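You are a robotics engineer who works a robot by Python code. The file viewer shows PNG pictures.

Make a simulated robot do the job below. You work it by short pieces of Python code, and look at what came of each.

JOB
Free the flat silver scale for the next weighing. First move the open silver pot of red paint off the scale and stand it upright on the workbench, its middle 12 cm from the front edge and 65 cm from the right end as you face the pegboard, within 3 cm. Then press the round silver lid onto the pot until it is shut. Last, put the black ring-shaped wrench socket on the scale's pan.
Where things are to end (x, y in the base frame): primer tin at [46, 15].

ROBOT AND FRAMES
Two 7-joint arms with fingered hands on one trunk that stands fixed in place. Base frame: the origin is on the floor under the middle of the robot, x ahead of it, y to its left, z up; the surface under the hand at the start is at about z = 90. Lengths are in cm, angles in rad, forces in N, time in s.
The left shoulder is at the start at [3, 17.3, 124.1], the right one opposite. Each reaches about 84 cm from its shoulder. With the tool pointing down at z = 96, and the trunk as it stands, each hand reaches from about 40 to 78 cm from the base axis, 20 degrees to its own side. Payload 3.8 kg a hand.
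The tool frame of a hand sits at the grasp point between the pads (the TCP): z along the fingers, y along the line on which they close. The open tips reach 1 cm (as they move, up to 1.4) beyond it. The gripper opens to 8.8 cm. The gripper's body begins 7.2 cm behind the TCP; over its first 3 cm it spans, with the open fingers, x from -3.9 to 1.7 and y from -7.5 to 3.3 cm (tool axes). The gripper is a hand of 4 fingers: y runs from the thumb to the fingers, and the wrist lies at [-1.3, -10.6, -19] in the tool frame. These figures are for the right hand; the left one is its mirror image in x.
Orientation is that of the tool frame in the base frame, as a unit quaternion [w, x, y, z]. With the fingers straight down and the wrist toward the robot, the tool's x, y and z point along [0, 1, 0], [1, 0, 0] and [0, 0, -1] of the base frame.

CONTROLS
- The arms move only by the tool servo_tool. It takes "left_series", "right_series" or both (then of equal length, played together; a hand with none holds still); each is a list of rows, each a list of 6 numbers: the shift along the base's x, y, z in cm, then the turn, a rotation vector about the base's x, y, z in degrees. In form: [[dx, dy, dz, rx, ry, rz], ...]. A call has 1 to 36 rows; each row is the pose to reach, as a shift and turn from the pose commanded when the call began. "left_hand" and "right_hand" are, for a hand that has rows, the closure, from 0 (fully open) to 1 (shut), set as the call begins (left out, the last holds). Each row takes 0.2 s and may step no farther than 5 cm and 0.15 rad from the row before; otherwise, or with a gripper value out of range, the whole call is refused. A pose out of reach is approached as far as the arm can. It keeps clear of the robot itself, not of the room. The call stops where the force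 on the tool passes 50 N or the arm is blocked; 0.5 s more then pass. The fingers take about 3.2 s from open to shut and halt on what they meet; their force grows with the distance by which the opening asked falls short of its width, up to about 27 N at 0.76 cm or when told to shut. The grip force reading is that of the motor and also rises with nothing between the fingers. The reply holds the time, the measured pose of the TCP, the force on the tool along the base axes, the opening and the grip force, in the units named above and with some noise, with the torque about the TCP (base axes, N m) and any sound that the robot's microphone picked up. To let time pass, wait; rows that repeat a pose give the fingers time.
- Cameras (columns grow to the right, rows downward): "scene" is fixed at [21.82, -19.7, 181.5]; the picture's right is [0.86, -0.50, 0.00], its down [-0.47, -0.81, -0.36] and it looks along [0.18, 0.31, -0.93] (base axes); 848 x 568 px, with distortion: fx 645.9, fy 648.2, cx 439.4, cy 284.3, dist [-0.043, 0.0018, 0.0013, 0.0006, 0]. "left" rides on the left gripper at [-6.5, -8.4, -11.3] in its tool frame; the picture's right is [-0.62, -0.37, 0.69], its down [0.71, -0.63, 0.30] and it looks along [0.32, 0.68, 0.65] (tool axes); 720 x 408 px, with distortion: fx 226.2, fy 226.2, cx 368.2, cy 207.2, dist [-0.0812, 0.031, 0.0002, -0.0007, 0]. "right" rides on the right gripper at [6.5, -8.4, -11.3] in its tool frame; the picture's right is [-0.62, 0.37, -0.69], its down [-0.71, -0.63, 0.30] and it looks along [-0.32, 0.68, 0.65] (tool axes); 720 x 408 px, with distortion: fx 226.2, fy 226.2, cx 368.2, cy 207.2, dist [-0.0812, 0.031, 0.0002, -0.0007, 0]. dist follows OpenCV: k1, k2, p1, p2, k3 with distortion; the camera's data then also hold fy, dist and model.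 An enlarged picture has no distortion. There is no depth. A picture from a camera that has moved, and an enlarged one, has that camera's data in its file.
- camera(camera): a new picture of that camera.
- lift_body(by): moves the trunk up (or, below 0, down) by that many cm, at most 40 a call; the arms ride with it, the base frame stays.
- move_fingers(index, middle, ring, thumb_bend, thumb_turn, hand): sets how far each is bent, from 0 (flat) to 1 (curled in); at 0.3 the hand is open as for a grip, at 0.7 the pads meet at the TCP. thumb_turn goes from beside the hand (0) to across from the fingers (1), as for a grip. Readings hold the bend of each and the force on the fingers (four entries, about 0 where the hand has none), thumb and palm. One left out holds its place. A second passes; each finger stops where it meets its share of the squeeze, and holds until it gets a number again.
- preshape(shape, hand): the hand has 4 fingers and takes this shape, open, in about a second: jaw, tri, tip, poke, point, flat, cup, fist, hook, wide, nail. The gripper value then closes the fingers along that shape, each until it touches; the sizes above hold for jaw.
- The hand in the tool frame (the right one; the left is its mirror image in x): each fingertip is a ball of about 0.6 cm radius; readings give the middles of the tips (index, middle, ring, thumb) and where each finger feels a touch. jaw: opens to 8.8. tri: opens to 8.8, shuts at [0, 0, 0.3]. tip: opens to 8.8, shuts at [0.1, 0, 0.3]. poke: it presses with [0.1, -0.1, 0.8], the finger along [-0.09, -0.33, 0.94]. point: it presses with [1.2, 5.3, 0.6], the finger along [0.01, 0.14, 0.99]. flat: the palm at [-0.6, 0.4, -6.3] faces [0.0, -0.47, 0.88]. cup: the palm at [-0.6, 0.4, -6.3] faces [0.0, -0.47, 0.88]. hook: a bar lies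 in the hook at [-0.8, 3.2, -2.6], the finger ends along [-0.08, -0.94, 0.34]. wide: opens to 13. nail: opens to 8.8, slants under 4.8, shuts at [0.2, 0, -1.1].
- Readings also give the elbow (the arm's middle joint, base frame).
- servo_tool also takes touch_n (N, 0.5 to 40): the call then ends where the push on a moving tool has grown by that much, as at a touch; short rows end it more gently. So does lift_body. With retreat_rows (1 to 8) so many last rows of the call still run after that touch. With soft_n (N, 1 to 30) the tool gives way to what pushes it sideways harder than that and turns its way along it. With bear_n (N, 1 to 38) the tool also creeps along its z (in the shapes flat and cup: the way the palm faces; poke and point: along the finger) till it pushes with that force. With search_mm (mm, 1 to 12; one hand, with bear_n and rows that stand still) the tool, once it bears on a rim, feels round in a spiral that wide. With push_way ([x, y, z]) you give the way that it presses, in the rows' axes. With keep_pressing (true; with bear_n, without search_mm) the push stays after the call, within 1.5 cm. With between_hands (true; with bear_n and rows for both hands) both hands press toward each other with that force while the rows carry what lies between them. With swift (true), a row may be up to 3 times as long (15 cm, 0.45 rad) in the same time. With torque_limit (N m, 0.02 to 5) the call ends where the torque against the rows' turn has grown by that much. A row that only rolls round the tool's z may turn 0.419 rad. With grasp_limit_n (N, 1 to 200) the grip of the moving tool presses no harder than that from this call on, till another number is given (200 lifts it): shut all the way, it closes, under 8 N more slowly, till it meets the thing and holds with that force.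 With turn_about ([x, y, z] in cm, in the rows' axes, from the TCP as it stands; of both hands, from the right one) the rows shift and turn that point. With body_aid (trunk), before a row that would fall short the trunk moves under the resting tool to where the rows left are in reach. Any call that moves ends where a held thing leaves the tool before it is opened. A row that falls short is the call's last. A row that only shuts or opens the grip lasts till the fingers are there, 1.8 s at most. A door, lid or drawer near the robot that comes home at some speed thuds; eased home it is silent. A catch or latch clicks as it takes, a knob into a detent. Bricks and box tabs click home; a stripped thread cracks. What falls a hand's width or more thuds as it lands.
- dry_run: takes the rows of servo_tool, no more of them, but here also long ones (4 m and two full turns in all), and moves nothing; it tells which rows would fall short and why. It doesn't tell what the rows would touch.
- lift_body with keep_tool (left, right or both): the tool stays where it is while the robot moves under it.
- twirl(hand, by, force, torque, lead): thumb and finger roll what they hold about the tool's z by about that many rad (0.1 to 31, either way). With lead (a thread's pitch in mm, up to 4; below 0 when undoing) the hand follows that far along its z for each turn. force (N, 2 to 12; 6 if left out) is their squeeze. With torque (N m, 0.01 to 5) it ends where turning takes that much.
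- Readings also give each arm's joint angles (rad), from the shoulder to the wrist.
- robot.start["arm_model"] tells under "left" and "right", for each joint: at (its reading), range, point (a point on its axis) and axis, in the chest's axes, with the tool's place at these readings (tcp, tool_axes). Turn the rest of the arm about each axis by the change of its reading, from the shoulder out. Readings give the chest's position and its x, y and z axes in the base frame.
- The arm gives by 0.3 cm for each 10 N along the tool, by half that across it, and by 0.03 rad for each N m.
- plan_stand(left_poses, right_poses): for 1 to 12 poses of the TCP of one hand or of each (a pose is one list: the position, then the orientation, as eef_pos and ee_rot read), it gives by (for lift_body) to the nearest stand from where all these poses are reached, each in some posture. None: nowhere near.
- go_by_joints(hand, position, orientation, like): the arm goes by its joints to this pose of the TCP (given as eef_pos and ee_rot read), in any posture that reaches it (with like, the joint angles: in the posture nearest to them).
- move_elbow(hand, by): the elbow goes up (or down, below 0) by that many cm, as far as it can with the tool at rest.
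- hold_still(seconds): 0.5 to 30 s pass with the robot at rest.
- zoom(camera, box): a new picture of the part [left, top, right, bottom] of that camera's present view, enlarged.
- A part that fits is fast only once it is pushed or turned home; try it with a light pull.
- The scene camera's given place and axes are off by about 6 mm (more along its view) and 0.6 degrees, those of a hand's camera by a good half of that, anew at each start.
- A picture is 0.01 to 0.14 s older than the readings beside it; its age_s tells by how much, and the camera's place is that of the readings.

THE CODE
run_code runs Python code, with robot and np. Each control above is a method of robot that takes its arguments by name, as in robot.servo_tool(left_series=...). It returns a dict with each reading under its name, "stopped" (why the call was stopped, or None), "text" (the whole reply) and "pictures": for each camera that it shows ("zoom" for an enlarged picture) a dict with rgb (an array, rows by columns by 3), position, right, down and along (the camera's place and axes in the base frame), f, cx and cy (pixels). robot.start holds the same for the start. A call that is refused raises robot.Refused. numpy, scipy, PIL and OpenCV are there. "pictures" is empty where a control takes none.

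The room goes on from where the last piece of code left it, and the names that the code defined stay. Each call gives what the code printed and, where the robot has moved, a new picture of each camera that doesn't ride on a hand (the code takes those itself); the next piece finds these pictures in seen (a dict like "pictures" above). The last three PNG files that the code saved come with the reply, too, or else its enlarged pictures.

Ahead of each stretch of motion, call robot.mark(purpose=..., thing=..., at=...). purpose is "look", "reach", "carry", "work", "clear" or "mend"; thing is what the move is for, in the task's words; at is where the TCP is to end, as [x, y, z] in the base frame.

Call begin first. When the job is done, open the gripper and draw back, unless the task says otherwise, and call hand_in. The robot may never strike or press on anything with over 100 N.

Request:
begin()

```text
The code runs in /workdir/runs/start0.
time_s: 0.0
left_eef_pos: [56.18, 19.36, 118.79]
left_ee_rot: [0.0, 0.707, 0.707, 0.0]
left_ft_force: [0.6, 0.1, 0.2]
left_moment: [0.03, 0.01, 0.0]
left_width: 8.78
left_grasp_force: 0.0
left_shape: jaw
left_bend: [0.3, 0.3, 0.3, 0.3, 0.97]
left_finger forces: [0.1, 0.1, 0.0, 0.0, 0.1, 0.1]
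left_fingertips: [[-0.44, 4.83, 0.24], [0.94, 4.97, 0.26], [2.33, 5.03, -0.01], [-0.01, -4.97, 0.09]]
left_joint angles: [-0.513, 0.48, -0.625, 1.77, -0.094, 0.311, 0.002]
left_elbow: [19.32, 20.3, 151.99]
right_eef_pos: [54.33, -24.07, 120.11]
right_ee_rot: [0.001, 0.707, 0.707, 0.0]
right_ft_force: [0.7, 0.2, -0.2]
right_moment: [0.0, 0.02, 0.0]
right_width: 8.78
right_grasp_force: 0.0
right_shape: jaw
right_bend: [0.3, 0.3, 0.3, 0.3, 0.97]
right_finger forces: [0.1, 0.0, 0.0, 0.0, 0.0, 0.0]
right_fingertips: [[0.46, 4.9, 0.22], [-0.92, 4.95, 0.32], [-2.35, 4.9, -0.01], [0.08, -5.02, 0.11]]
right_joint angles: [-0.298, 0.347, -0.443, 1.801, -0.258, 0.351, 0.026]
right_elbow: [16.96, -24.82, 152.39]
trunk travel left (down, up): [-24.8, 34.2]
chest position: [-0.04, 0.02, 124.09]
chest axes: [[1.0, 0.0, -0.0003], [0.0, 1.0, 0.0], [0.0003, 0.0, 1.0]]
at 0 s; pictures: scene
```

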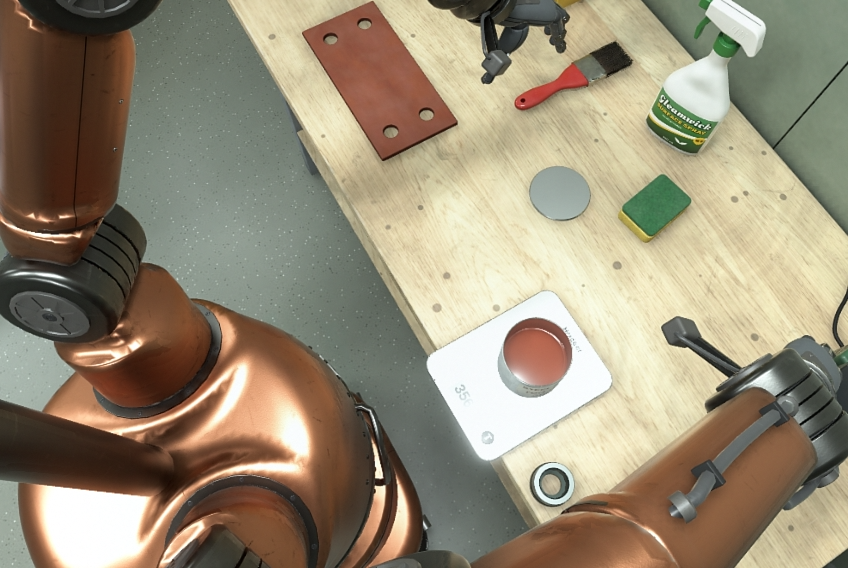

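```python
import json
from PIL import Image
s=robot.start
print(s.keys())
print(s['arm_model'])
for k,v in s['pictures'].items():
    print(k,{a:b for a,b in v.items() if a!='rgb'})
for c in ['left','right']:
    r=robot.camera(camera=c)
    p=r['pictures'][c]
    print({a:b for a,b in p.items() if a!='rgb'})
    Image.fromarray(p['rgb']).resize((1440,816),Image.LANCZOS).save(c+'0.png')
    globals()['P0'+c]=p
r=robot.zoom(camera='scene',box=[410,270,650,520])
Z1=r['pictures']['zoom']
print({a:b for a,b in Z1.items() if a!='rgb'}, Z1['rgb'].shape)
Image.fromarray(Z1['rgb']).save('z1.png')
```

```text
dict_keys(['stopped', 'text', 'time_s', 'left_eef_pos', 'left_ee_rot', 'left_ft_force', 'left_moment', 'left_width', 'left_grasp_force', 'left_shape', 'left_bend', 'left_finger forces', 'left_fingertips', 'left_joint angles', 'left_elbow', 'right_eef_pos', 'right_ee_rot', 'right_ft_force', 'right_moment', 'right_width', 'right_grasp_force', 'right_shape', 'right_bend', 'right_finger forces', 'right_fingertips', 'right_joint angles', 'right_elbow', 'trunk travel left (down, up)', 'chest position', 'chest axes', 'pictures', 'arm_model'])
{'left': {'at': [-0.51348, 0.47979, -0.6243, 1.76941, -0.09477, 0.30997, 0.00192], 'range': [[-2.25147, 2.25147], [-1.46608, 2.05949], [-2.56563, 2.56563], [0.03491, 2.56563], [-2.86234, 2.86234], [-2.00713, 2.00713], [-3.00197, 3.00197]], 'point': [[2.97, 11.92, -14.83], [2.96, 17.35, 0.03], [6.85, 18.23, 8.84], [19.16, 20.35, 27.97], [28.98, 20.67, 25.36], [45.51, 20.66, 13.69], [49.73, 20.66, 8.1]], 'axis': [[-0.0003, 0.3429, 0.9394], [0.4914, 0.8182, -0.2985], [-0.4018, -0.0911, -0.9112], [-0.053, 0.9957, -0.0762], [-0.8169, 0.0006, 0.5768], [0.0016, 1.0, 0.0011], [-0.6021, 0.0, 0.7984]], 'slides': [False, False, False, False, False, False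, False], 'tcp': [56.11, 19.4, -5.29], 'tool_axes': [[0.0001, 1.0, 0.0], [1.0, -0.0001, 0.0004], [0.0004, 0.0, -1.0]]}, 'right': {'at': [-0.29915, 0.34767, -0.44279, 1.80083, -0.25848, 0.34994, 0.02601], 'range': [[-2.25147, 2.25147], [-1.46608, 2.05949], [-2.56563, 2.56563], [0.03491, 2.56563], [-2.86234, 2.86234], [-2.00713, 2.00713], [-3.00197, 3.00197]], 'point': [[2.97, -11.92, -14.83], [2.96, -17.34, 0.03], [6.11, -19.55, 8.9], [16.78, -24.85, 28.4], [26.66, -25.58, 26.11], [43.64, -25.4, 15.11], [47.86, -25.39, 9.52]], 'axis': [[0.0003, 0.3429, -0.9394], [-0.2949, 0.8976, 0.3276], [0.3253, -0.228, 0.9177], [0.1186, 0.9727, 0.1997], [0.8393, 0.0093, -0.5436], [-0.021, 0.9997, -0.0153], [0.6021, 0.0004, -0.7984]], 'slides': [False, False, False, False, False, False, False], 'tcp': [54.24, -24.13, -3.86], 'tool_axes': [[-0.0002, 1.0, 0.0004], [1.0, 0.0002, 0.0004], [0.0004, 0.0004, -1.0]]}}
scene {'position': array([ 21.82, -19.7 , 181.5 ]), 'right': array([ 0.865 , -0.5018,  0.    ]), 'down': array([-0.469 , -0.8086, -0.3551]), 'along': array([ 0.1782,  0.3072, -0.9348]), 'f': 645.9, 'cx': 439.4, 'cy': 284.3, 'fy': 648.2, 'dist': array([-0.043 ,  0.0018,  0.0013,  0.0006,  0.    ]), 'model': 'radial', 'age_s': 0.11}
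right {'position': array([ 45.99, -17.54, 131.33]), 'right': array([ 0.3674, -0.6195,  0.6936]), 'down': array([-0.63  , -0.7145, -0.3044]), 'along': array([ 0.6843, -0.3252, -0.6528]), 'f': 226.2, 'cx': 368.2, 'cy': 207.2, 'fy': 226.2, 'dist': array([-0.0812,  0.031 ,  0.0002, -0.0007,  0.    ]), 'model': 'radial', 'age_s': 0.019}
left {'position': array([ 47.85,  12.86, 129.95]), 'right': array([-0.3683, -0.6198, -0.6929]), 'down': array([-0.6302,  0.7144, -0.304 ]), 'along': array([ 0.6834,  0.3248, -0.6537]), 'f': 226.2, 'cx': 368.2, 'cy': 207.2, 'fy': 226.2, 'dist': array([-0.0812,  0.031 ,  0.0002, -0.0007,  0.    ]), 'model': 'radial', 'age_s': 0.038}
{'position': array([ 47.85,  12.86, 129.95]), 'right': array([-0.3683, -0.6198, -0.6929]), 'down': array([-0.6302,  0.7144, -0.304 ]), 'along': array([ 0.6834,  0.3248, -0.6537]), 'f': 226.2, 'cx': 368.2, 'cy': 207.2, 'fy': 226.2, 'dist': array([-0.0812,  0.031 ,  0.0002, -0.0007,  0.    ]), 'model': 'radial', 'age_s': 0.038}
{'position': array([ 45.99, -17.54, 131.33]), 'right': array([ 0.3674, -0.6195,  0.6936]), 'down': array([-0.63  , -0.7145, -0.3044]), 'along': array([ 0.6843, -0.3252, -0.6528]), 'f': 226.2, 'cx': 368.2, 'cy': 207.2, 'fy': 226.2, 'dist': array([-0.0812,  0.031 ,  0.0002, -0.0007,  0.    ]), 'model': 'radial', 'age_s': 0.019}
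{'position': array([ 21.82, -19.7 , 181.5 ]), 'right': array([ 0.865 , -0.5018,  0.    ]), 'down': array([-0.469 , -0.8086, -0.3551]), 'along': array([ 0.1782,  0.3072, -0.9348]), 'f': 1470.3, 'cx': 215.8, 'cy': 32.7, 'age_s': 0.11} (572, 848, 3)
at 0 s; pictures: left0.png, right0.png, z1.png
```

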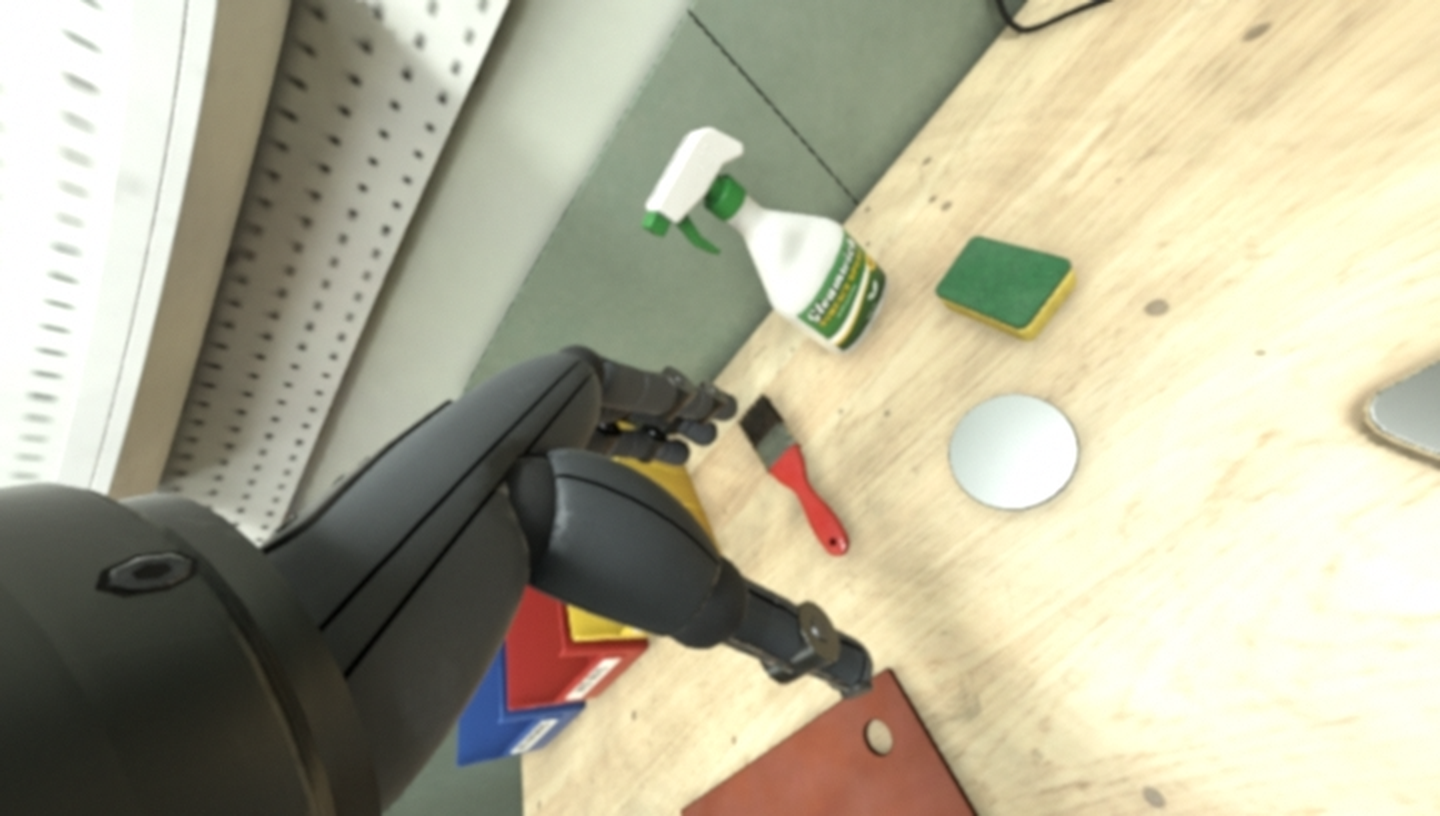

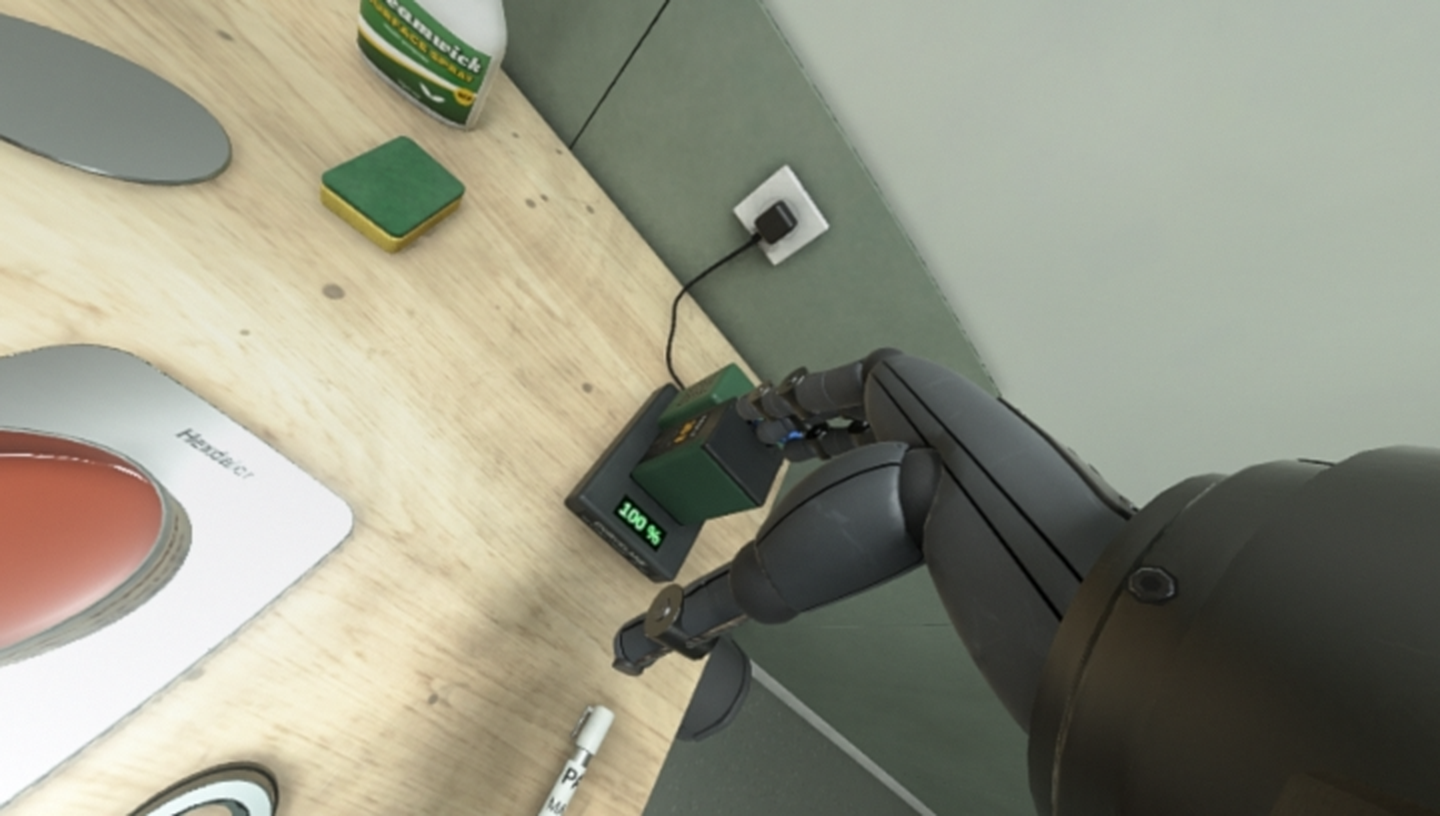

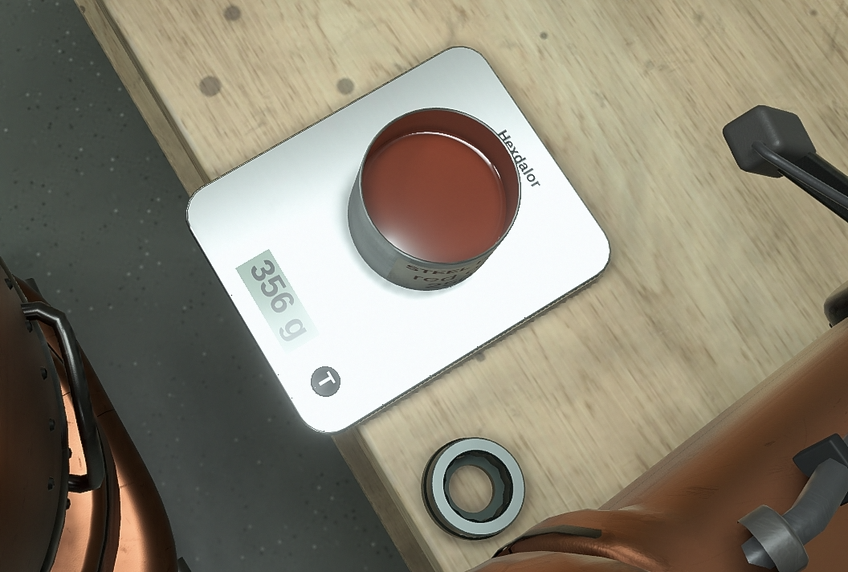

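```python
import cv2
from scipy.spatial.transform import Rotation as Rot
def ray(p,u,v):
    fy=p.get('fy',p['f'])
    if 'dist' in p and p['dist'] is not None:
        K=np.array([[p['f'],0,p['cx']],[0,fy,p['cy']],[0,0,1.]])
        x,y=cv2.undistortPointsIter(np.array([[[u,v]]],float),K,np.array(p['dist'],float),None,None,(3,100,1e-9))[0,0]
    else:
        x=(u-p['cx'])/p['f']; y=(v-p['cy'])/fy
    d=x*np.array(p['right'])+y*np.array(p['down'])+np.array(p['along'])
    return np.array(p['position'],float),d/np.linalg.norm(d)
def onz(p,u,v,z):
    o,d=ray(p,u,v); return o+d*(z-o[2])/d[2]
def proj(p,X):
    X=np.atleast_2d(np.array(X,float))-np.array(p['position'])
    c=np.stack([X@p['right'],X@p['down'],X@p['along']],1)
    fy=p.get('fy',p['f'])
    K=np.array([[p['f'],0,p['cx']],[0,fy,p['cy']],[0,0,1.]])
    d=np.array(p['dist'],float) if p.get('dist') is not None else np.zeros(5)
    return cv2.projectPoints(c,np.zeros(3),np.zeros(3),K,d)[0][:,0]
def tri(rays):
    A=np.zeros((3,3));b=np.zeros(3)
    for o,d in rays:
        M=np.eye(3)-np.outer(d,d);A+=M;b+=M@o
    X=np.linalg.solve(A,b)
    return X,[float(np.linalg.norm(np.cross(X-o,d))) for o,d in rays]
def zoom(c,box,name=None):
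    p=robot.zoom(camera=c,box=box)['pictures']['zoom']
    if name: Image.fromarray(p['rgb']).save(name)
    return p
np.set_printoptions(precision=2,suppress=True)
S0=robot.start['pictures']['scene']
Zpot=zoom('scene',[465,305,607,400],'zpot.png')
Zlid=zoom('scene',[490,146,632,241],'zlid.png')
Zsock=zoom('scene',[481,437,623,532],'zsock.png')
for z in (Zpot,Zlid,Zsock): print({a:b for a,b in z.items() if a!='rgb'}, z['rgb'].shape)
```

```text
{'position': array([ 21.82, -19.7 , 181.5 ]), 'right': array([ 0.86, -0.5 ,  0.  ]), 'down': array([-0.47, -0.81, -0.36]), 'along': array([ 0.18,  0.31, -0.93]), 'f': 3842.7, 'cx': -152.4, 'cy': -119.5, 'age_s': 0.11} (572, 848, 3)
{'position': array([ 21.82, -19.7 , 181.5 ]), 'right': array([ 0.86, -0.5 ,  0.  ]), 'down': array([-0.47, -0.81, -0.36]), 'along': array([ 0.18,  0.31, -0.93]), 'f': 3826.5, 'cx': -299.9, 'cy': 824.7, 'age_s': 0.11} (572, 848, 3)
{'position': array([ 21.82, -19.7 , 181.5 ]), 'right': array([ 0.86, -0.5 ,  0.  ]), 'down': array([-0.47, -0.81, -0.36]), 'along': array([ 0.18,  0.31, -0.93]), 'f': 3819.6, 'cx': -246.4, 'cy': -900.3, 'age_s': 0.11} (572, 848, 3)
at 0 s; pictures: zpot.png, zlid.png, zsock.png
```

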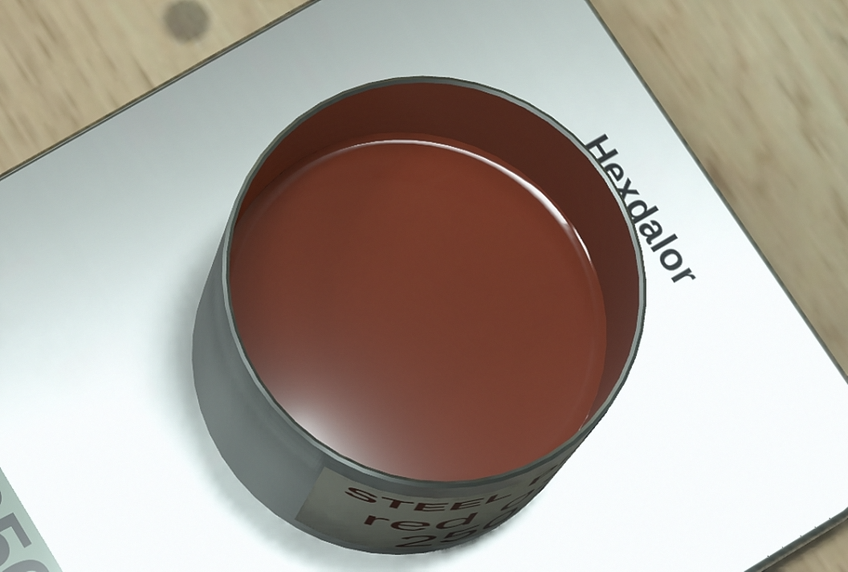

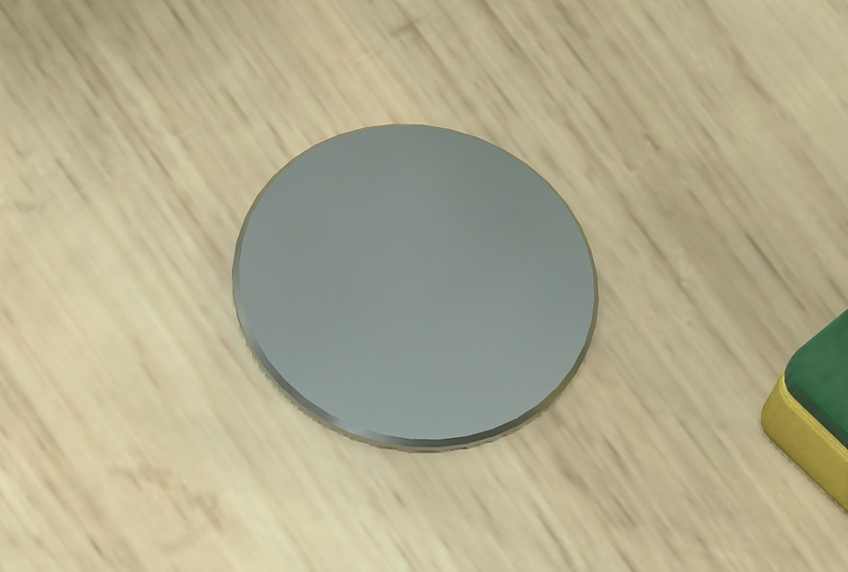

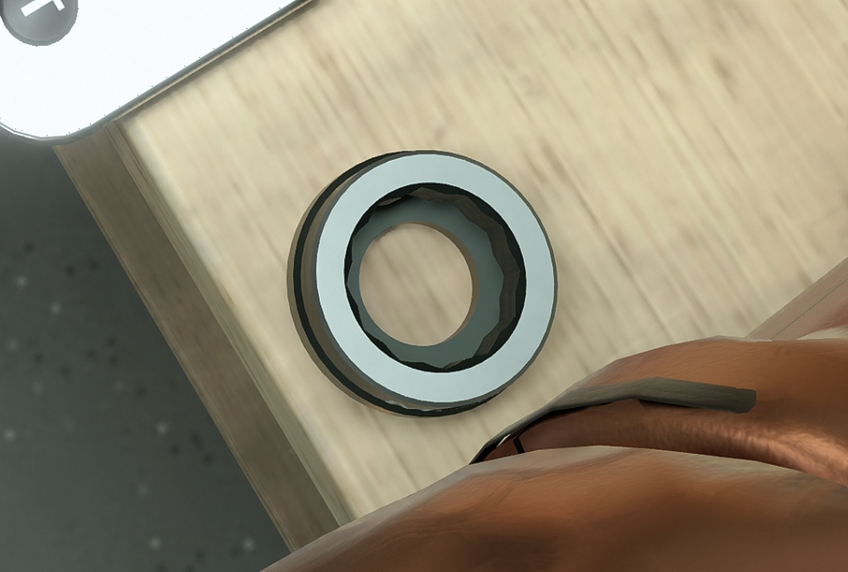

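```python
L0=P0left;R0=P0right
def h(u,v): return ((u+.5)/2-.5,(v+.5)/2-.5)
print('knot',tri([ray(S0,617,265.5),ray(L0,*h(1157,307)),ray(R0,*h(334,291))]))
print('knot LR',tri([ray(L0,*h(1157,307)),ray(R0,*h(334,291))]))
print('knot SL',tri([ray(S0,617,265.5),ray(L0,*h(1157,307))]))
print('knot SR',tri([ray(S0,617,265.5),ray(R0,*h(334,291))]))
print('brush hole',tri([ray(S0,523,102),ray(L0,*h(834,542))]))
print('plate corner',tri([ray(S0,457,123),ray(L0,*h(890,669))]))
print('lid',tri([ray(S0,560,192.5),ray(L0,*h(1013,451))]))
def fitc(P):
    P=np.array(P);A=np.c_[2*P[:,:2],np.ones(len(P))];b=(P[:,:2]**2).sum(1)
    s=np.linalg.lstsq(A,b,rcond=None)[0];r=np.sqrt(s[2]+s[0]**2+s[1]**2)
    return s[:2],r,np.std(np.linalg.norm(P[:,:2]-s[:2],axis=1))
rim=[(420,76),(222,270),(646,290),(450,483),(300,108),(580,130),(590,425),(290,423)]
bot=[(192,355),(205,420),(250,490),(300,528),(400,554),(480,540)]
for z in (96,97,98,99,100): print(z,fitc([onz(Zpot,*q,z) for q in rim]))
for z in (91,92,93): print('bot',z,fitc([onz(Zpot,*q,z) for q in bot]))
lid=[(400,125),(238,270),(595,295),(430,439),(300,157),(540,172),(290,388),(545,396)]
for z in (90,91): print('lid',z,fitc([onz(Zlid,*q,z) for q in lid]))
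so=[(430,151),(557,280),(435,408),(310,275)]
for z in (92,93,94): print('sock',z,fitc([onz(Zsock,*q,z) for q in so]))
sb=[(288,285),(300,225),(310,355),(360,402),(420,418)]
print(fitc([onz(Zsock,*q,90) for q in sb]))
for q in [(183,200),(468,37),(617,265),(318,442)]: print(onz(Z1,*q,92))
print('edge',onz(S0,229,0,90),onz(Zsock,125,125,90),onz(Zsock,350,520,90))
print('plate',[onz(S0,*q,90.5) for q in [(303,32),(372,1),(457,123),(383,158)]])
print(proj(S0,[46,15,90]))
```

```text
knot (array([63.45, -1.54, 90.76]), [0.873444121089205, 0.5660162645791875, 0.5957199305244645])
knot LR (array([63.46, -1.91, 90.  ]), [0.29222335634960556, 0.2922233563495943])
knot SL (array([62.77, -1.12, 92.37]), [0.5028302913556421, 0.5028302913556443])
knot SR (array([66.68,  0.44, 84.23]), [0.39609603041036123, 0.3960960304103651])
brush hole (array([ 61.73,  25.23, 101.86]), [0.44668411321895213, 0.4466841132189682])
plate corner (array([53.33, 28.7 , 98.19]), [0.3680927830770643, 0.36809278307706805])
lid (array([61.06, 12.53, 94.84]), [0.5784749491286872, 0.5784749491287003])
96 (array([44.91, -6.67]), np.float64(4.864329350070154), np.float64(0.05754170764430001))
97 (array([44.64, -6.83]), np.float64(4.8074366091337435), np.float64(0.056868705215710906))
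98 (array([44.37, -6.98]), np.float64(4.7505438681969645), np.float64(0.056195702787120945))
99 (array([44.1 , -7.13]), np.float64(4.6936511272608605), np.float64(0.055522700358533836))
100 (array([43.83, -7.28]), np.float64(4.6367583863241055), np.float64(0.05484969792994681))
bot 91 (array([44.29, -7.1 ]), np.float64(4.835013130999217), np.float64(0.010424702749867234))
bot 92 (array([44.05, -7.24]), np.float64(4.781587571540574), np.float64(0.010309512664232858))
bot 93 (array([43.8 , -7.37]), np.float64(4.728162012081603), np.float64(0.010194322578601735))
lid 90 (array([63.94, 14.3 ]), np.float64(4.820686639452805), np.float64(0.04070482816464808))
lid 91 (array([63.48, 13.93]), np.float64(4.76800153956832), np.float64(0.040259966654654714))
sock 92 (array([ 37.89, -22.41]), np.float64(2.7655205056040404), np.float64(0.002749675134169836))
sock 93 (array([ 37.71, -22.38]), np.float64(2.734620835150351), np.float64(0.002718952506973574))
sock 94 (array([ 37.53, -22.35]), np.float64(2.703721164696763), np.float64(0.0026882298797772167))
(array([ 37.73, -22.38]), np.float64(2.8547108526979508), np.float64(0.0017022789358306742))
[31.51  1.08 92.  ]
[52.92  1.22 92.  ]
[ 52.54 -15.86  92.  ]
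[ 31.15 -15.61  92.  ]
edge [33.72 78.5  90.  ] [ 33.94 -16.03  90.  ] [ 33.73 -25.86  90.  ]
plate [array([42.2 , 64.12, 90.5 ]), array([56.22, 64.22, 90.5 ]), array([56.12, 33.59, 90.5 ]), array([42.23, 33.84, 90.5 ])]
[[461.91 239.77]]
at 0 s; pictures: none, as the robot has not moved
```

```python
ZRlid=zoom('right',[0,0,150,100],'a.png')
ZLlid=zoom('left',[447,186,567,266],'b.png')
ZRpot=zoom('right',[0,160,240,408],'c.png')
for z in (ZRlid,ZLlid,ZRpot): print({a:b for a,b in z.items() if a!='rgb'}, z['rgb'].shape)
print(onz(S0,617,265.5,90),onz(L0,*h(1157,307),90),onz(R0,*h(334,291),90))
print(onz(S0,523,102,91),onz(L0,*h(834,542),91))
print(onz(S0,457,123,90.5),onz(L0,*h(890,669),90.5))
print(onz(S0,560,192.5,91),onz(L0,*h(1013,451),91))
print(onz(S0,421,207,90),onz(L0,*h(1154,797),90))
```

```text
{'position': array([ 45.99, -17.54, 131.33]), 'right': array([ 0.37, -0.62,  0.69]), 'down': array([-0.63, -0.71, -0.3 ]), 'along': array([ 0.68, -0.33, -0.65]), 'f': 843.3, 'cx': 1441.0, 'cy': 805.4, 'age_s': 0.019} (411, 720, 3)
{'position': array([ 47.85,  12.86, 129.95]), 'right': array([-0.37, -0.62, -0.69]), 'down': array([-0.63,  0.71, -0.3 ]), 'along': array([ 0.68,  0.32, -0.65]), 'f': 1105.2, 'cx': -346.2, 'cy': 109.1, 'age_s': 0.038} (411, 720, 3)
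{'position': array([ 45.99, -17.54, 131.33]), 'right': array([ 0.37, -0.62,  0.69]), 'down': array([-0.63, -0.71, -0.3 ]), 'along': array([ 0.68, -0.33, -0.65]), 'f': 355.7, 'cx': 607.8, 'cy': 78.3, 'age_s': 0.019} (411, 720, 3)
[64.42 -0.65 90.  ] [63.14 -1.85 90.  ] [63.77 -1.88 90.  ]
[67.72 31.34 91.  ] [66.43 30.06 91.  ]
[56.12 33.59 90.5 ] [54.82 32.07 90.5 ]
[63.44 13.88 91.  ] [61.84 12.65 91.  ]
[43.3  23.16 90.  ] [42.01 21.81 90.  ]
at 0 s; pictures: a.png, b.png, c.png
```

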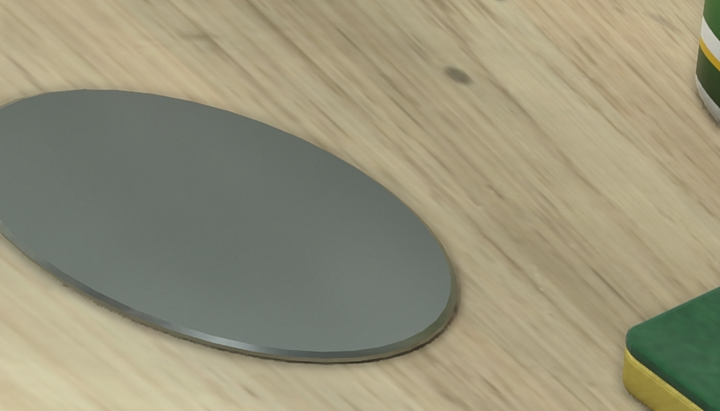

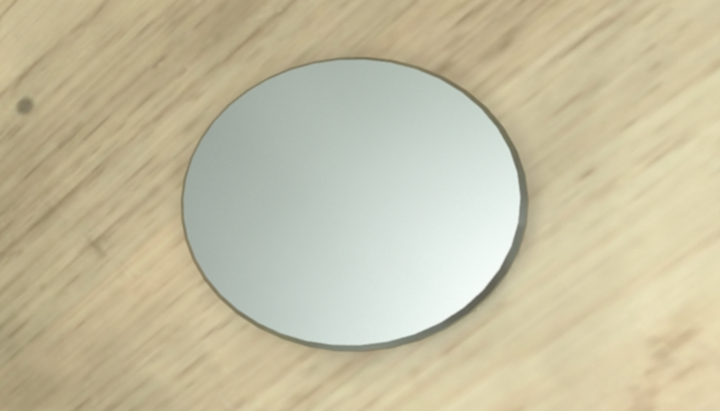

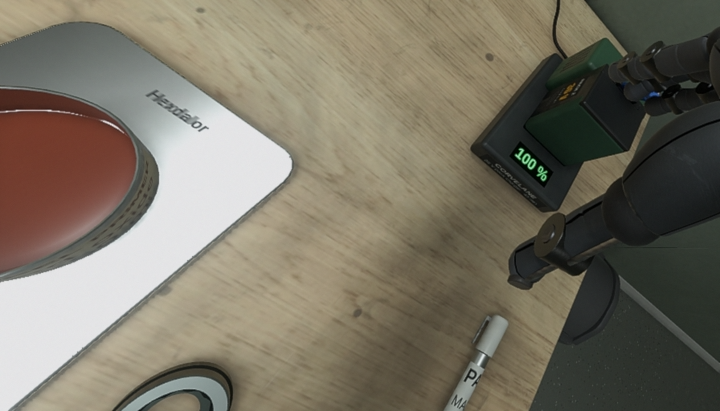

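```python
def Rq(q): return Rot.from_quat([q[1],q[2],q[3],q[0]])
def qof(R):
    q=R.as_quat(); return [float(q[3]),float(q[0]),float(q[1]),float(q[2])]
def tipsW(r,hd): return np.array(r[hd+'_eef_pos'])+Rq(r[hd+'_ee_rot']).apply(np.array(r[hd+'_fingertips']))
def draw(p,pts,name,rad=None,col=(255,0,0),polys=()):
    im=np.ascontiguousarray(p['rgb']).copy()
    if len(pts):
      for X,q in zip(pts,proj(p,pts)):
        if np.abs(q).max()>1e4: continue
        c=tuple(int(round(a*16)) for a in q)
        cv2.circle(im,c,24,col,-1,cv2.LINE_AA,4)
        if rad:
            d=(np.array(X)-p['position'])@p['along']
            cv2.circle(im,c,int(16*rad*p['f']/d),col,1,cv2.LINE_AA,4)
    for pl in polys:
        cv2.polylines(im,[np.round(proj(p,pl)*16).astype(np.int32)],True,(0,255,0),1,cv2.LINE_AA,4)
    Image.fromarray(im).save(name)
ZH=zoom('scene',[455,0,597,95]); draw(ZH,tipsW(s,'left'),'a.png',0.6)
ZHL=zoom('left',[250,160,490,370]); draw(ZHL,tipsW(s,'left'),'b.png',0.6)
ZHR=zoom('right',[250,160,490,370]); draw(ZHR,tipsW(s,'right'),'c.png',0.6)
```

```text
at 0 s; pictures: a.png, b.png, c.png
```

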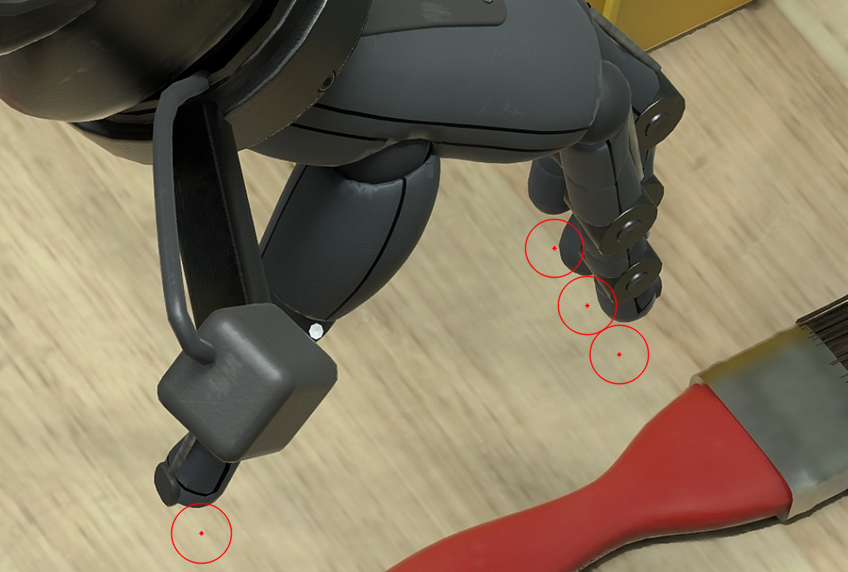

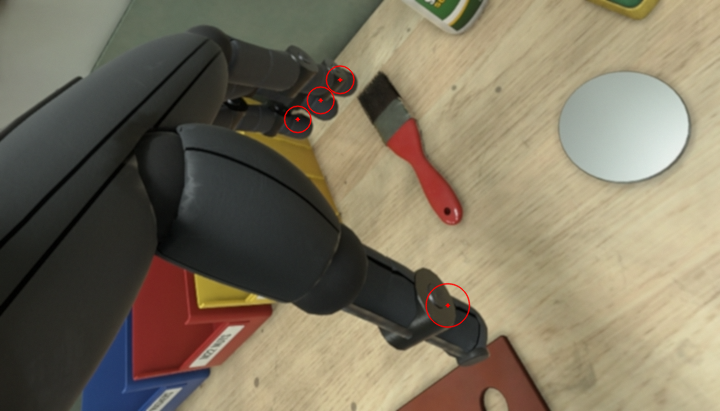

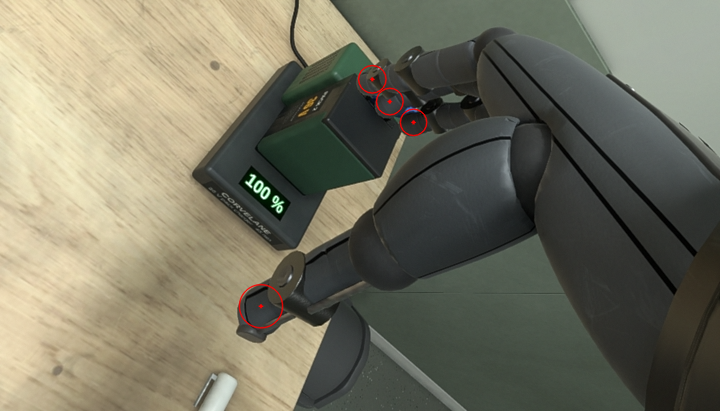

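```python
def mont(ps,name,cols=2):
    ims=[p if isinstance(p,np.ndarray) else p['rgb'] for p in ps]
    H=max(i.shape[0] for i in ims);W=max(i.shape[1] for i in ims)
    rows=-(-len(ims)//cols)
    M=np.zeros((H*rows,W*cols,3),np.uint8)
    for k,i in enumerate(ims): M[k//cols*H:k//cols*H+i.shape[0],k%cols*W:k%cols*W+i.shape[1]]=i
    Image.fromarray(M).save(name)
ZLf=zoom('left',[315,185,385,240]);ZLt=zoom('left',[380,295,450,355])
ZRf=zoom('right',[355,185,425,240]);ZRt=zoom('right',[290,285,360,345])
mont([ZLf,ZLt,ZRf,ZRt],'a.png')
def rect(p,z=90,x0=30,x1=95,y0=-52,y1=60,res=0.1):
    xs=np.arange(x1,x0,-res);ys=np.arange(y1,y0,-res)
    Y,X=np.meshgrid(ys,xs)
    P=np.stack([X.ravel(),Y.ravel(),np.full(X.size,z)],1)
    D=P-p['position']; c=np.stack([D@p['right'],D@p['down'],D@p['along']],1)
    x=c[:,0]/c[:,2];y=c[:,1]/c[:,2]
    if p.get('dist') is not None:
        k1,k2,p1,p2,k3=p['dist'];r2=x*x+y*y;k=1+k1*r2+k2*r2*r2
        x,y=x*k+2*p1*x*y+p2*(r2+2*x*x),y*k+p1*(r2+2*y*y)+2*p2*x*y
    u=x*p['f']+p['cx'];v=y*p.get('fy',p['f'])+p['cy']
    u[c[:,2]<1]=-10
    return cv2.remap(p['rgb'],u.reshape(X.shape).astype(np.float32),v.reshape(X.shape).astype(np.float32),cv2.INTER_CUBIC)
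mont([rect(S0),rect(L0),rect(R0)],'b.png',cols=1)
```

```text
at 0 s; pictures: a.png, b.png
```

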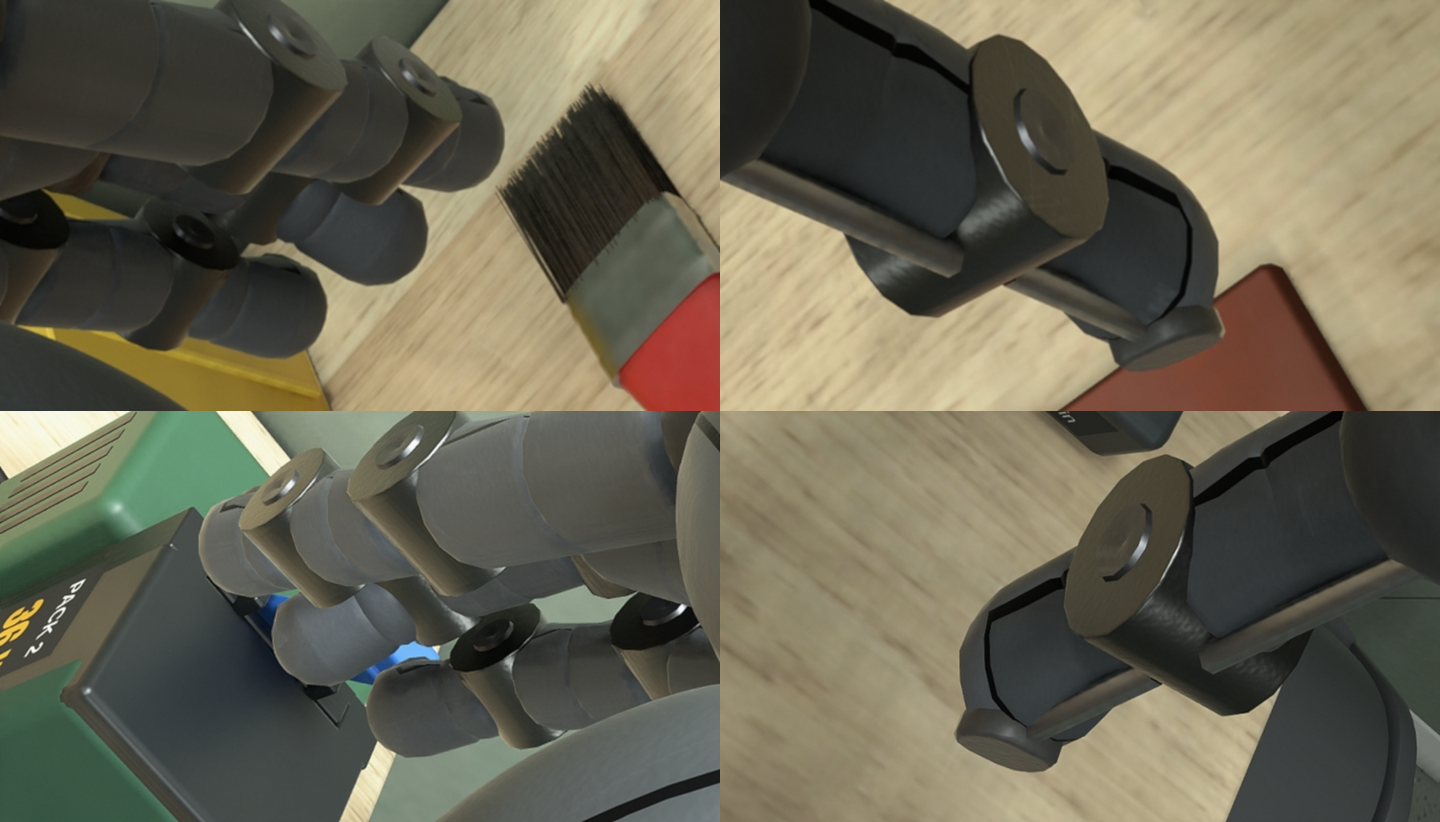

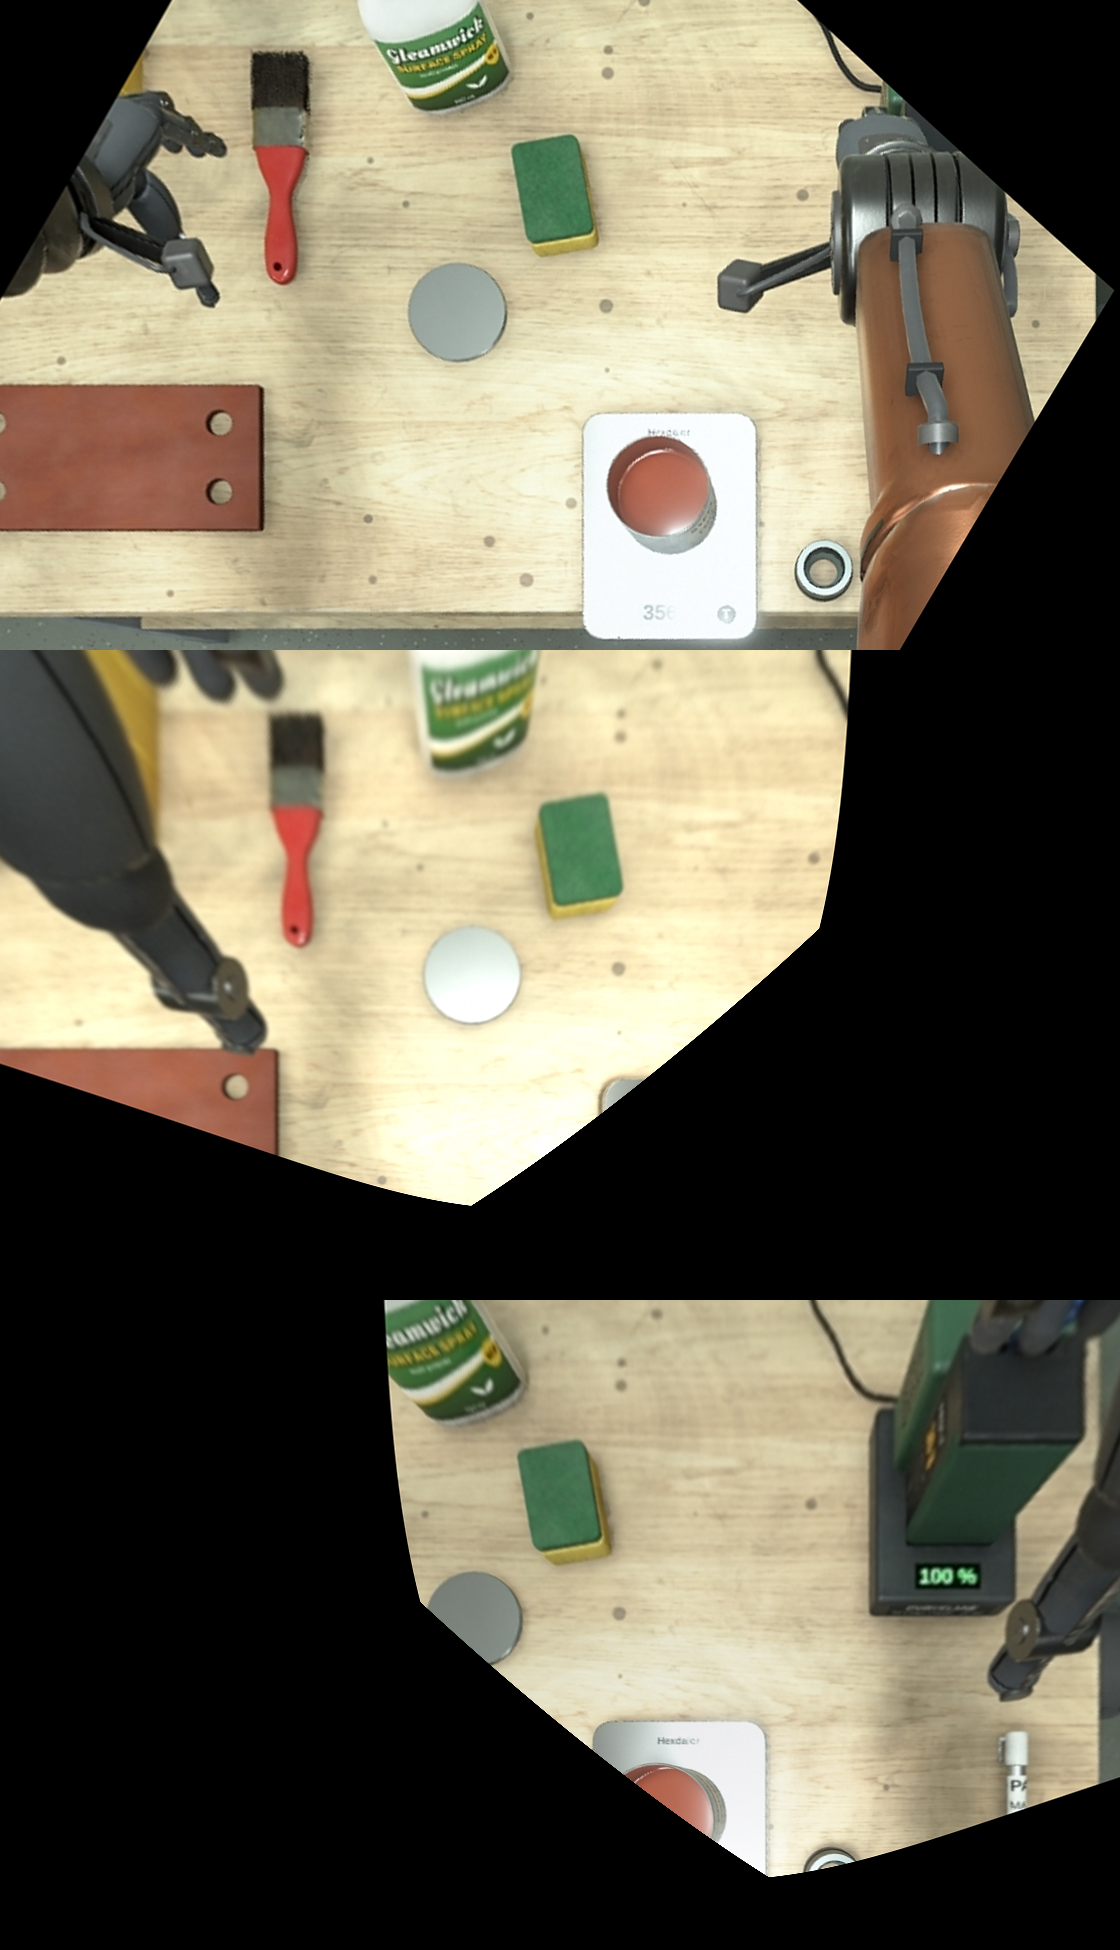

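```python
from scipy.optimize import least_squares
def tmask(im):
    f=cv2.GaussianBlur(im.astype(np.float32),(0,0),1.0);r,g,b=f[...,0],f[...,1],f[...,2]
    return ((g/(r+1)>0.80)&(g/(r+1)<1.03)&(b/(r+1)>0.58)&(b/(r+1)<0.95)&(r>85))
def bp(im,s1=1.5,s2=6):
    g=np.log(im[...,2].astype(np.float32)+10);return cv2.GaussianBlur(g,(0,0),s1)-cv2.GaussianBlur(g,(0,0),s2)
def match(pa,pb,z=90,srch=22,hw=18,step=14,thr=0.7,x0=33,x1=95,y0=-50,y1=60,res=0.1):
    A=rect(pa,z,x0,x1,y0,y1,res);B=rect(pb,z,x0,x1,y0,y1,res)
    ma,mb=tmask(A),tmask(B);a,b=bp(A),bp(B);out=[]
    m=hw+8
    for i in range(hw+srch+8,A.shape[0]-hw-srch-8,step):
        for j in range(hw+srch+8,A.shape[1]-hw-srch-8,step):
            if ma[i-m:i+m+1,j-m:j+m+1].mean()<0.995: continue
            c=cv2.matchTemplate(b[i-hw-srch:i+hw+srch+1,j-hw-srch:j+hw+srch+1],a[i-hw:i+hw+1,j-hw:j+hw+1],cv2.TM_CCOEFF_NORMED)
            _,mx,_,(u,v)=cv2.minMaxLoc(c)
            if mx<thr or u in(0,2*srch) or v in (0,2*srch): continue
            ii,jj=i+v-srch,j+u-srch
            if mb[ii-m:ii+m+1,jj-m:jj+m+1].mean()<0.995: continue
            cu=2*mx-c[v,u-1]-c[v,u+1];cv=2*mx-c[v-1,u]-c[v+1,u]
            if cu<0.02: continue
            du=(c[v,u+1]-c[v,u-1])/2/cu;dv=(c[v+1,u]-c[v-1,u])/2/cv
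            out.append(np.r_[proj(pa,[x1-i*res,y1-j*res,z])[0],proj(pb,[x1-(ii+dv)*res,y1-(jj+du)*res,z])[0]])
    return np.array(out).reshape(-1,4)
def norm_xy(p,uv):
    uv=np.atleast_2d(np.array(uv,float));fy=p.get('fy',p['f'])
    if p.get('dist') is not None:
        K=np.array([[p['f'],0,p['cx']],[0,fy,p['cy']],[0,0,1.]])
        return cv2.undistortPointsIter(np.ascontiguousarray(uv[:,None]),K,np.array(p['dist'],float),None,None,(3,100,1e-9))[:,0]
    return (uv-[p['cx'],p['cy']])/[p['f'],fy]
def corr(p,c):
    M=np.stack([p['right'],p['down'],p['along']],1)
    q=dict(p);q['position']=p['position']+M@c[:3]
    M2=M@Rot.from_rotvec(np.radians(c[3:6])).as_matrix()
    q['right'],q['down'],q['along']=M2.T;return q
def onzn(p,xy,z):
    d=xy[:,:1]*p['right']+xy[:,1:2]*p['down']+p['along']
    return p['position']+d*((z-p['position'][2])/d[:,2:3])
MATCH=[]
for (ca,pa),(cb,pb) in [(('scene',S0),('left',L0)),(('scene',S0),('right',R0)),(('left',L0),('right',R0))]:
    m=match(pa,pb);print(ca,cb,len(m))
    MATCH.append((ca,pa,norm_xy(pa,m[:,:2]),cb,pb,norm_xy(pb,m[:,2:])))
nom=np.array([[0.47,4.88,0.22],[-0.93,4.97,0.29],[-2.33,4.97,0],[0.03,-5,0.1]])
TL=np.array([56.2,19.38,118.76])+Rq([0,.7071,.7071,0]).apply(nom*[-1,1,1])
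TR=np.array([54.33,-24.07,120.11])+Rq([0,.7071,.7071,0]).apply(nom)
KN=[('scene',ZH,TL[0],(627,292),0.06),('scene',ZH,TL[1],(589,246),0.08),('scene',ZH,TL[2],(556,186),0.08),('scene',ZH,TL[3],(195,477),0.08),
('left',ZLf,TL[0],(451,138),0.06),('left',ZLf,TL[1],(376,233),0.05),('left',ZLf,TL[2],(276,307),0.05),('left',ZLt,TL[3],(1140-720,255),0.07),
('right',ZRf,TR[0],(249,547-411),0.06),('right',ZRf,TR[1],(321,636-411),0.05),('right',ZRf,TR[2],(415,709-411),0.05),('right',ZRt,TR[3],(1036-720,662-411),0.07)]
CI={'scene':0,'left':6,'right':12}
EXTRA=[]
def resid(x):
    C={k:x[i:i+6] for k,i in CI.items()};z=x[18];r=[]
    r+=list(C['scene']/[.6,.6,1.2,.6,.6,.6]);r+=list(C['left']/[.35,.35,.7,.35,.35,.35]);r+=list(C['right']/[.35,.35,.7,.35,.35,.35]);r.append((z-ZPRIOR[0])/ZPRIOR[1])
    for c,p,X,uv,sg in KN:
        q=corr(p,C[c]);d=(X-q['position'])@q['along']
        r+=list((proj(q,X)[0]-uv)*d/p['f']/sg)
    for ca,pa,xa,cb,pb,xb in MATCH:
        e=(onzn(corr(pa,C[ca]),xa,z)-onzn(corr(pb,C[cb]),xb,z))[:,:2].ravel()/0.06
        e=np.sign(e)*np.sqrt(2*np.log1p(e*e/2))
        r+=list(e*min(1,np.sqrt(12/len(xa))))
    for f in EXTRA: r+=list(f(C,z))
    return np.array(r)
ZPRIOR=(90,0.4)
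def solve(x0=None):
    global CAL,ZT,XS
    so=least_squares(resid,np.r_[np.zeros(18),90] if x0 is None else x0);x=so.x;XS=x
    sd=np.sqrt(np.diag(np.linalg.inv(so.jac.T@so.jac)))
    CAL={k:x[i:i+6] for k,i in CI.items()};ZT=x[18]
    for k,i in CI.items(): print(k,x[i:i+6],sd[i:i+6])
    print('z',ZT,sd[18],'kn res',so.fun[19:19+2*len(KN)])
    for ca,pa,xa,cb,pb,xb in MATCH:
        e=(onzn(corr(pa,CAL[ca]),xa,ZT)-onzn(corr(pb,CAL[cb]),xb,ZT))[:,:2]
        print(ca,cb,len(e),np.median(e,0),np.median(np.abs(e),0))
solve()
```

```text
scene left 434
scene right 375
left right 261
scene [-0.3   0.59  1.17 -0.17  0.36 -0.  ] [0.22 0.22 0.16 0.13 0.15 0.11]
left [-0.23 -0.26  0.86 -0.07 -0.05 -0.02] [0.05 0.05 0.09 0.12 0.13 0.09]
right [ 0.16 -0.17 -0.21  0.13 -0.2   0.19] [0.05 0.06 0.1  0.14 0.13 0.08]
z 89.97032310239943 0.17836809402494436 kn res [-0.95  0.08 -0.11 -0.33 -0.84  0.21  0.48 -0.68  0.03 -0.16 -0.51 -1.25
  0.42  0.54 -0.02 -0.32 -0.04  0.47  0.24 -0.37 -0.54  0.67  0.46 -0.61]
scene left 434 [-0.01  0.  ] [0.01 0.02]
scene right 375 [0. 0.] [0.01 0.02]
left right 261 [-0. -0.] [0.01 0.01]
at 0 s; pictures: none, as the robot has not moved
```

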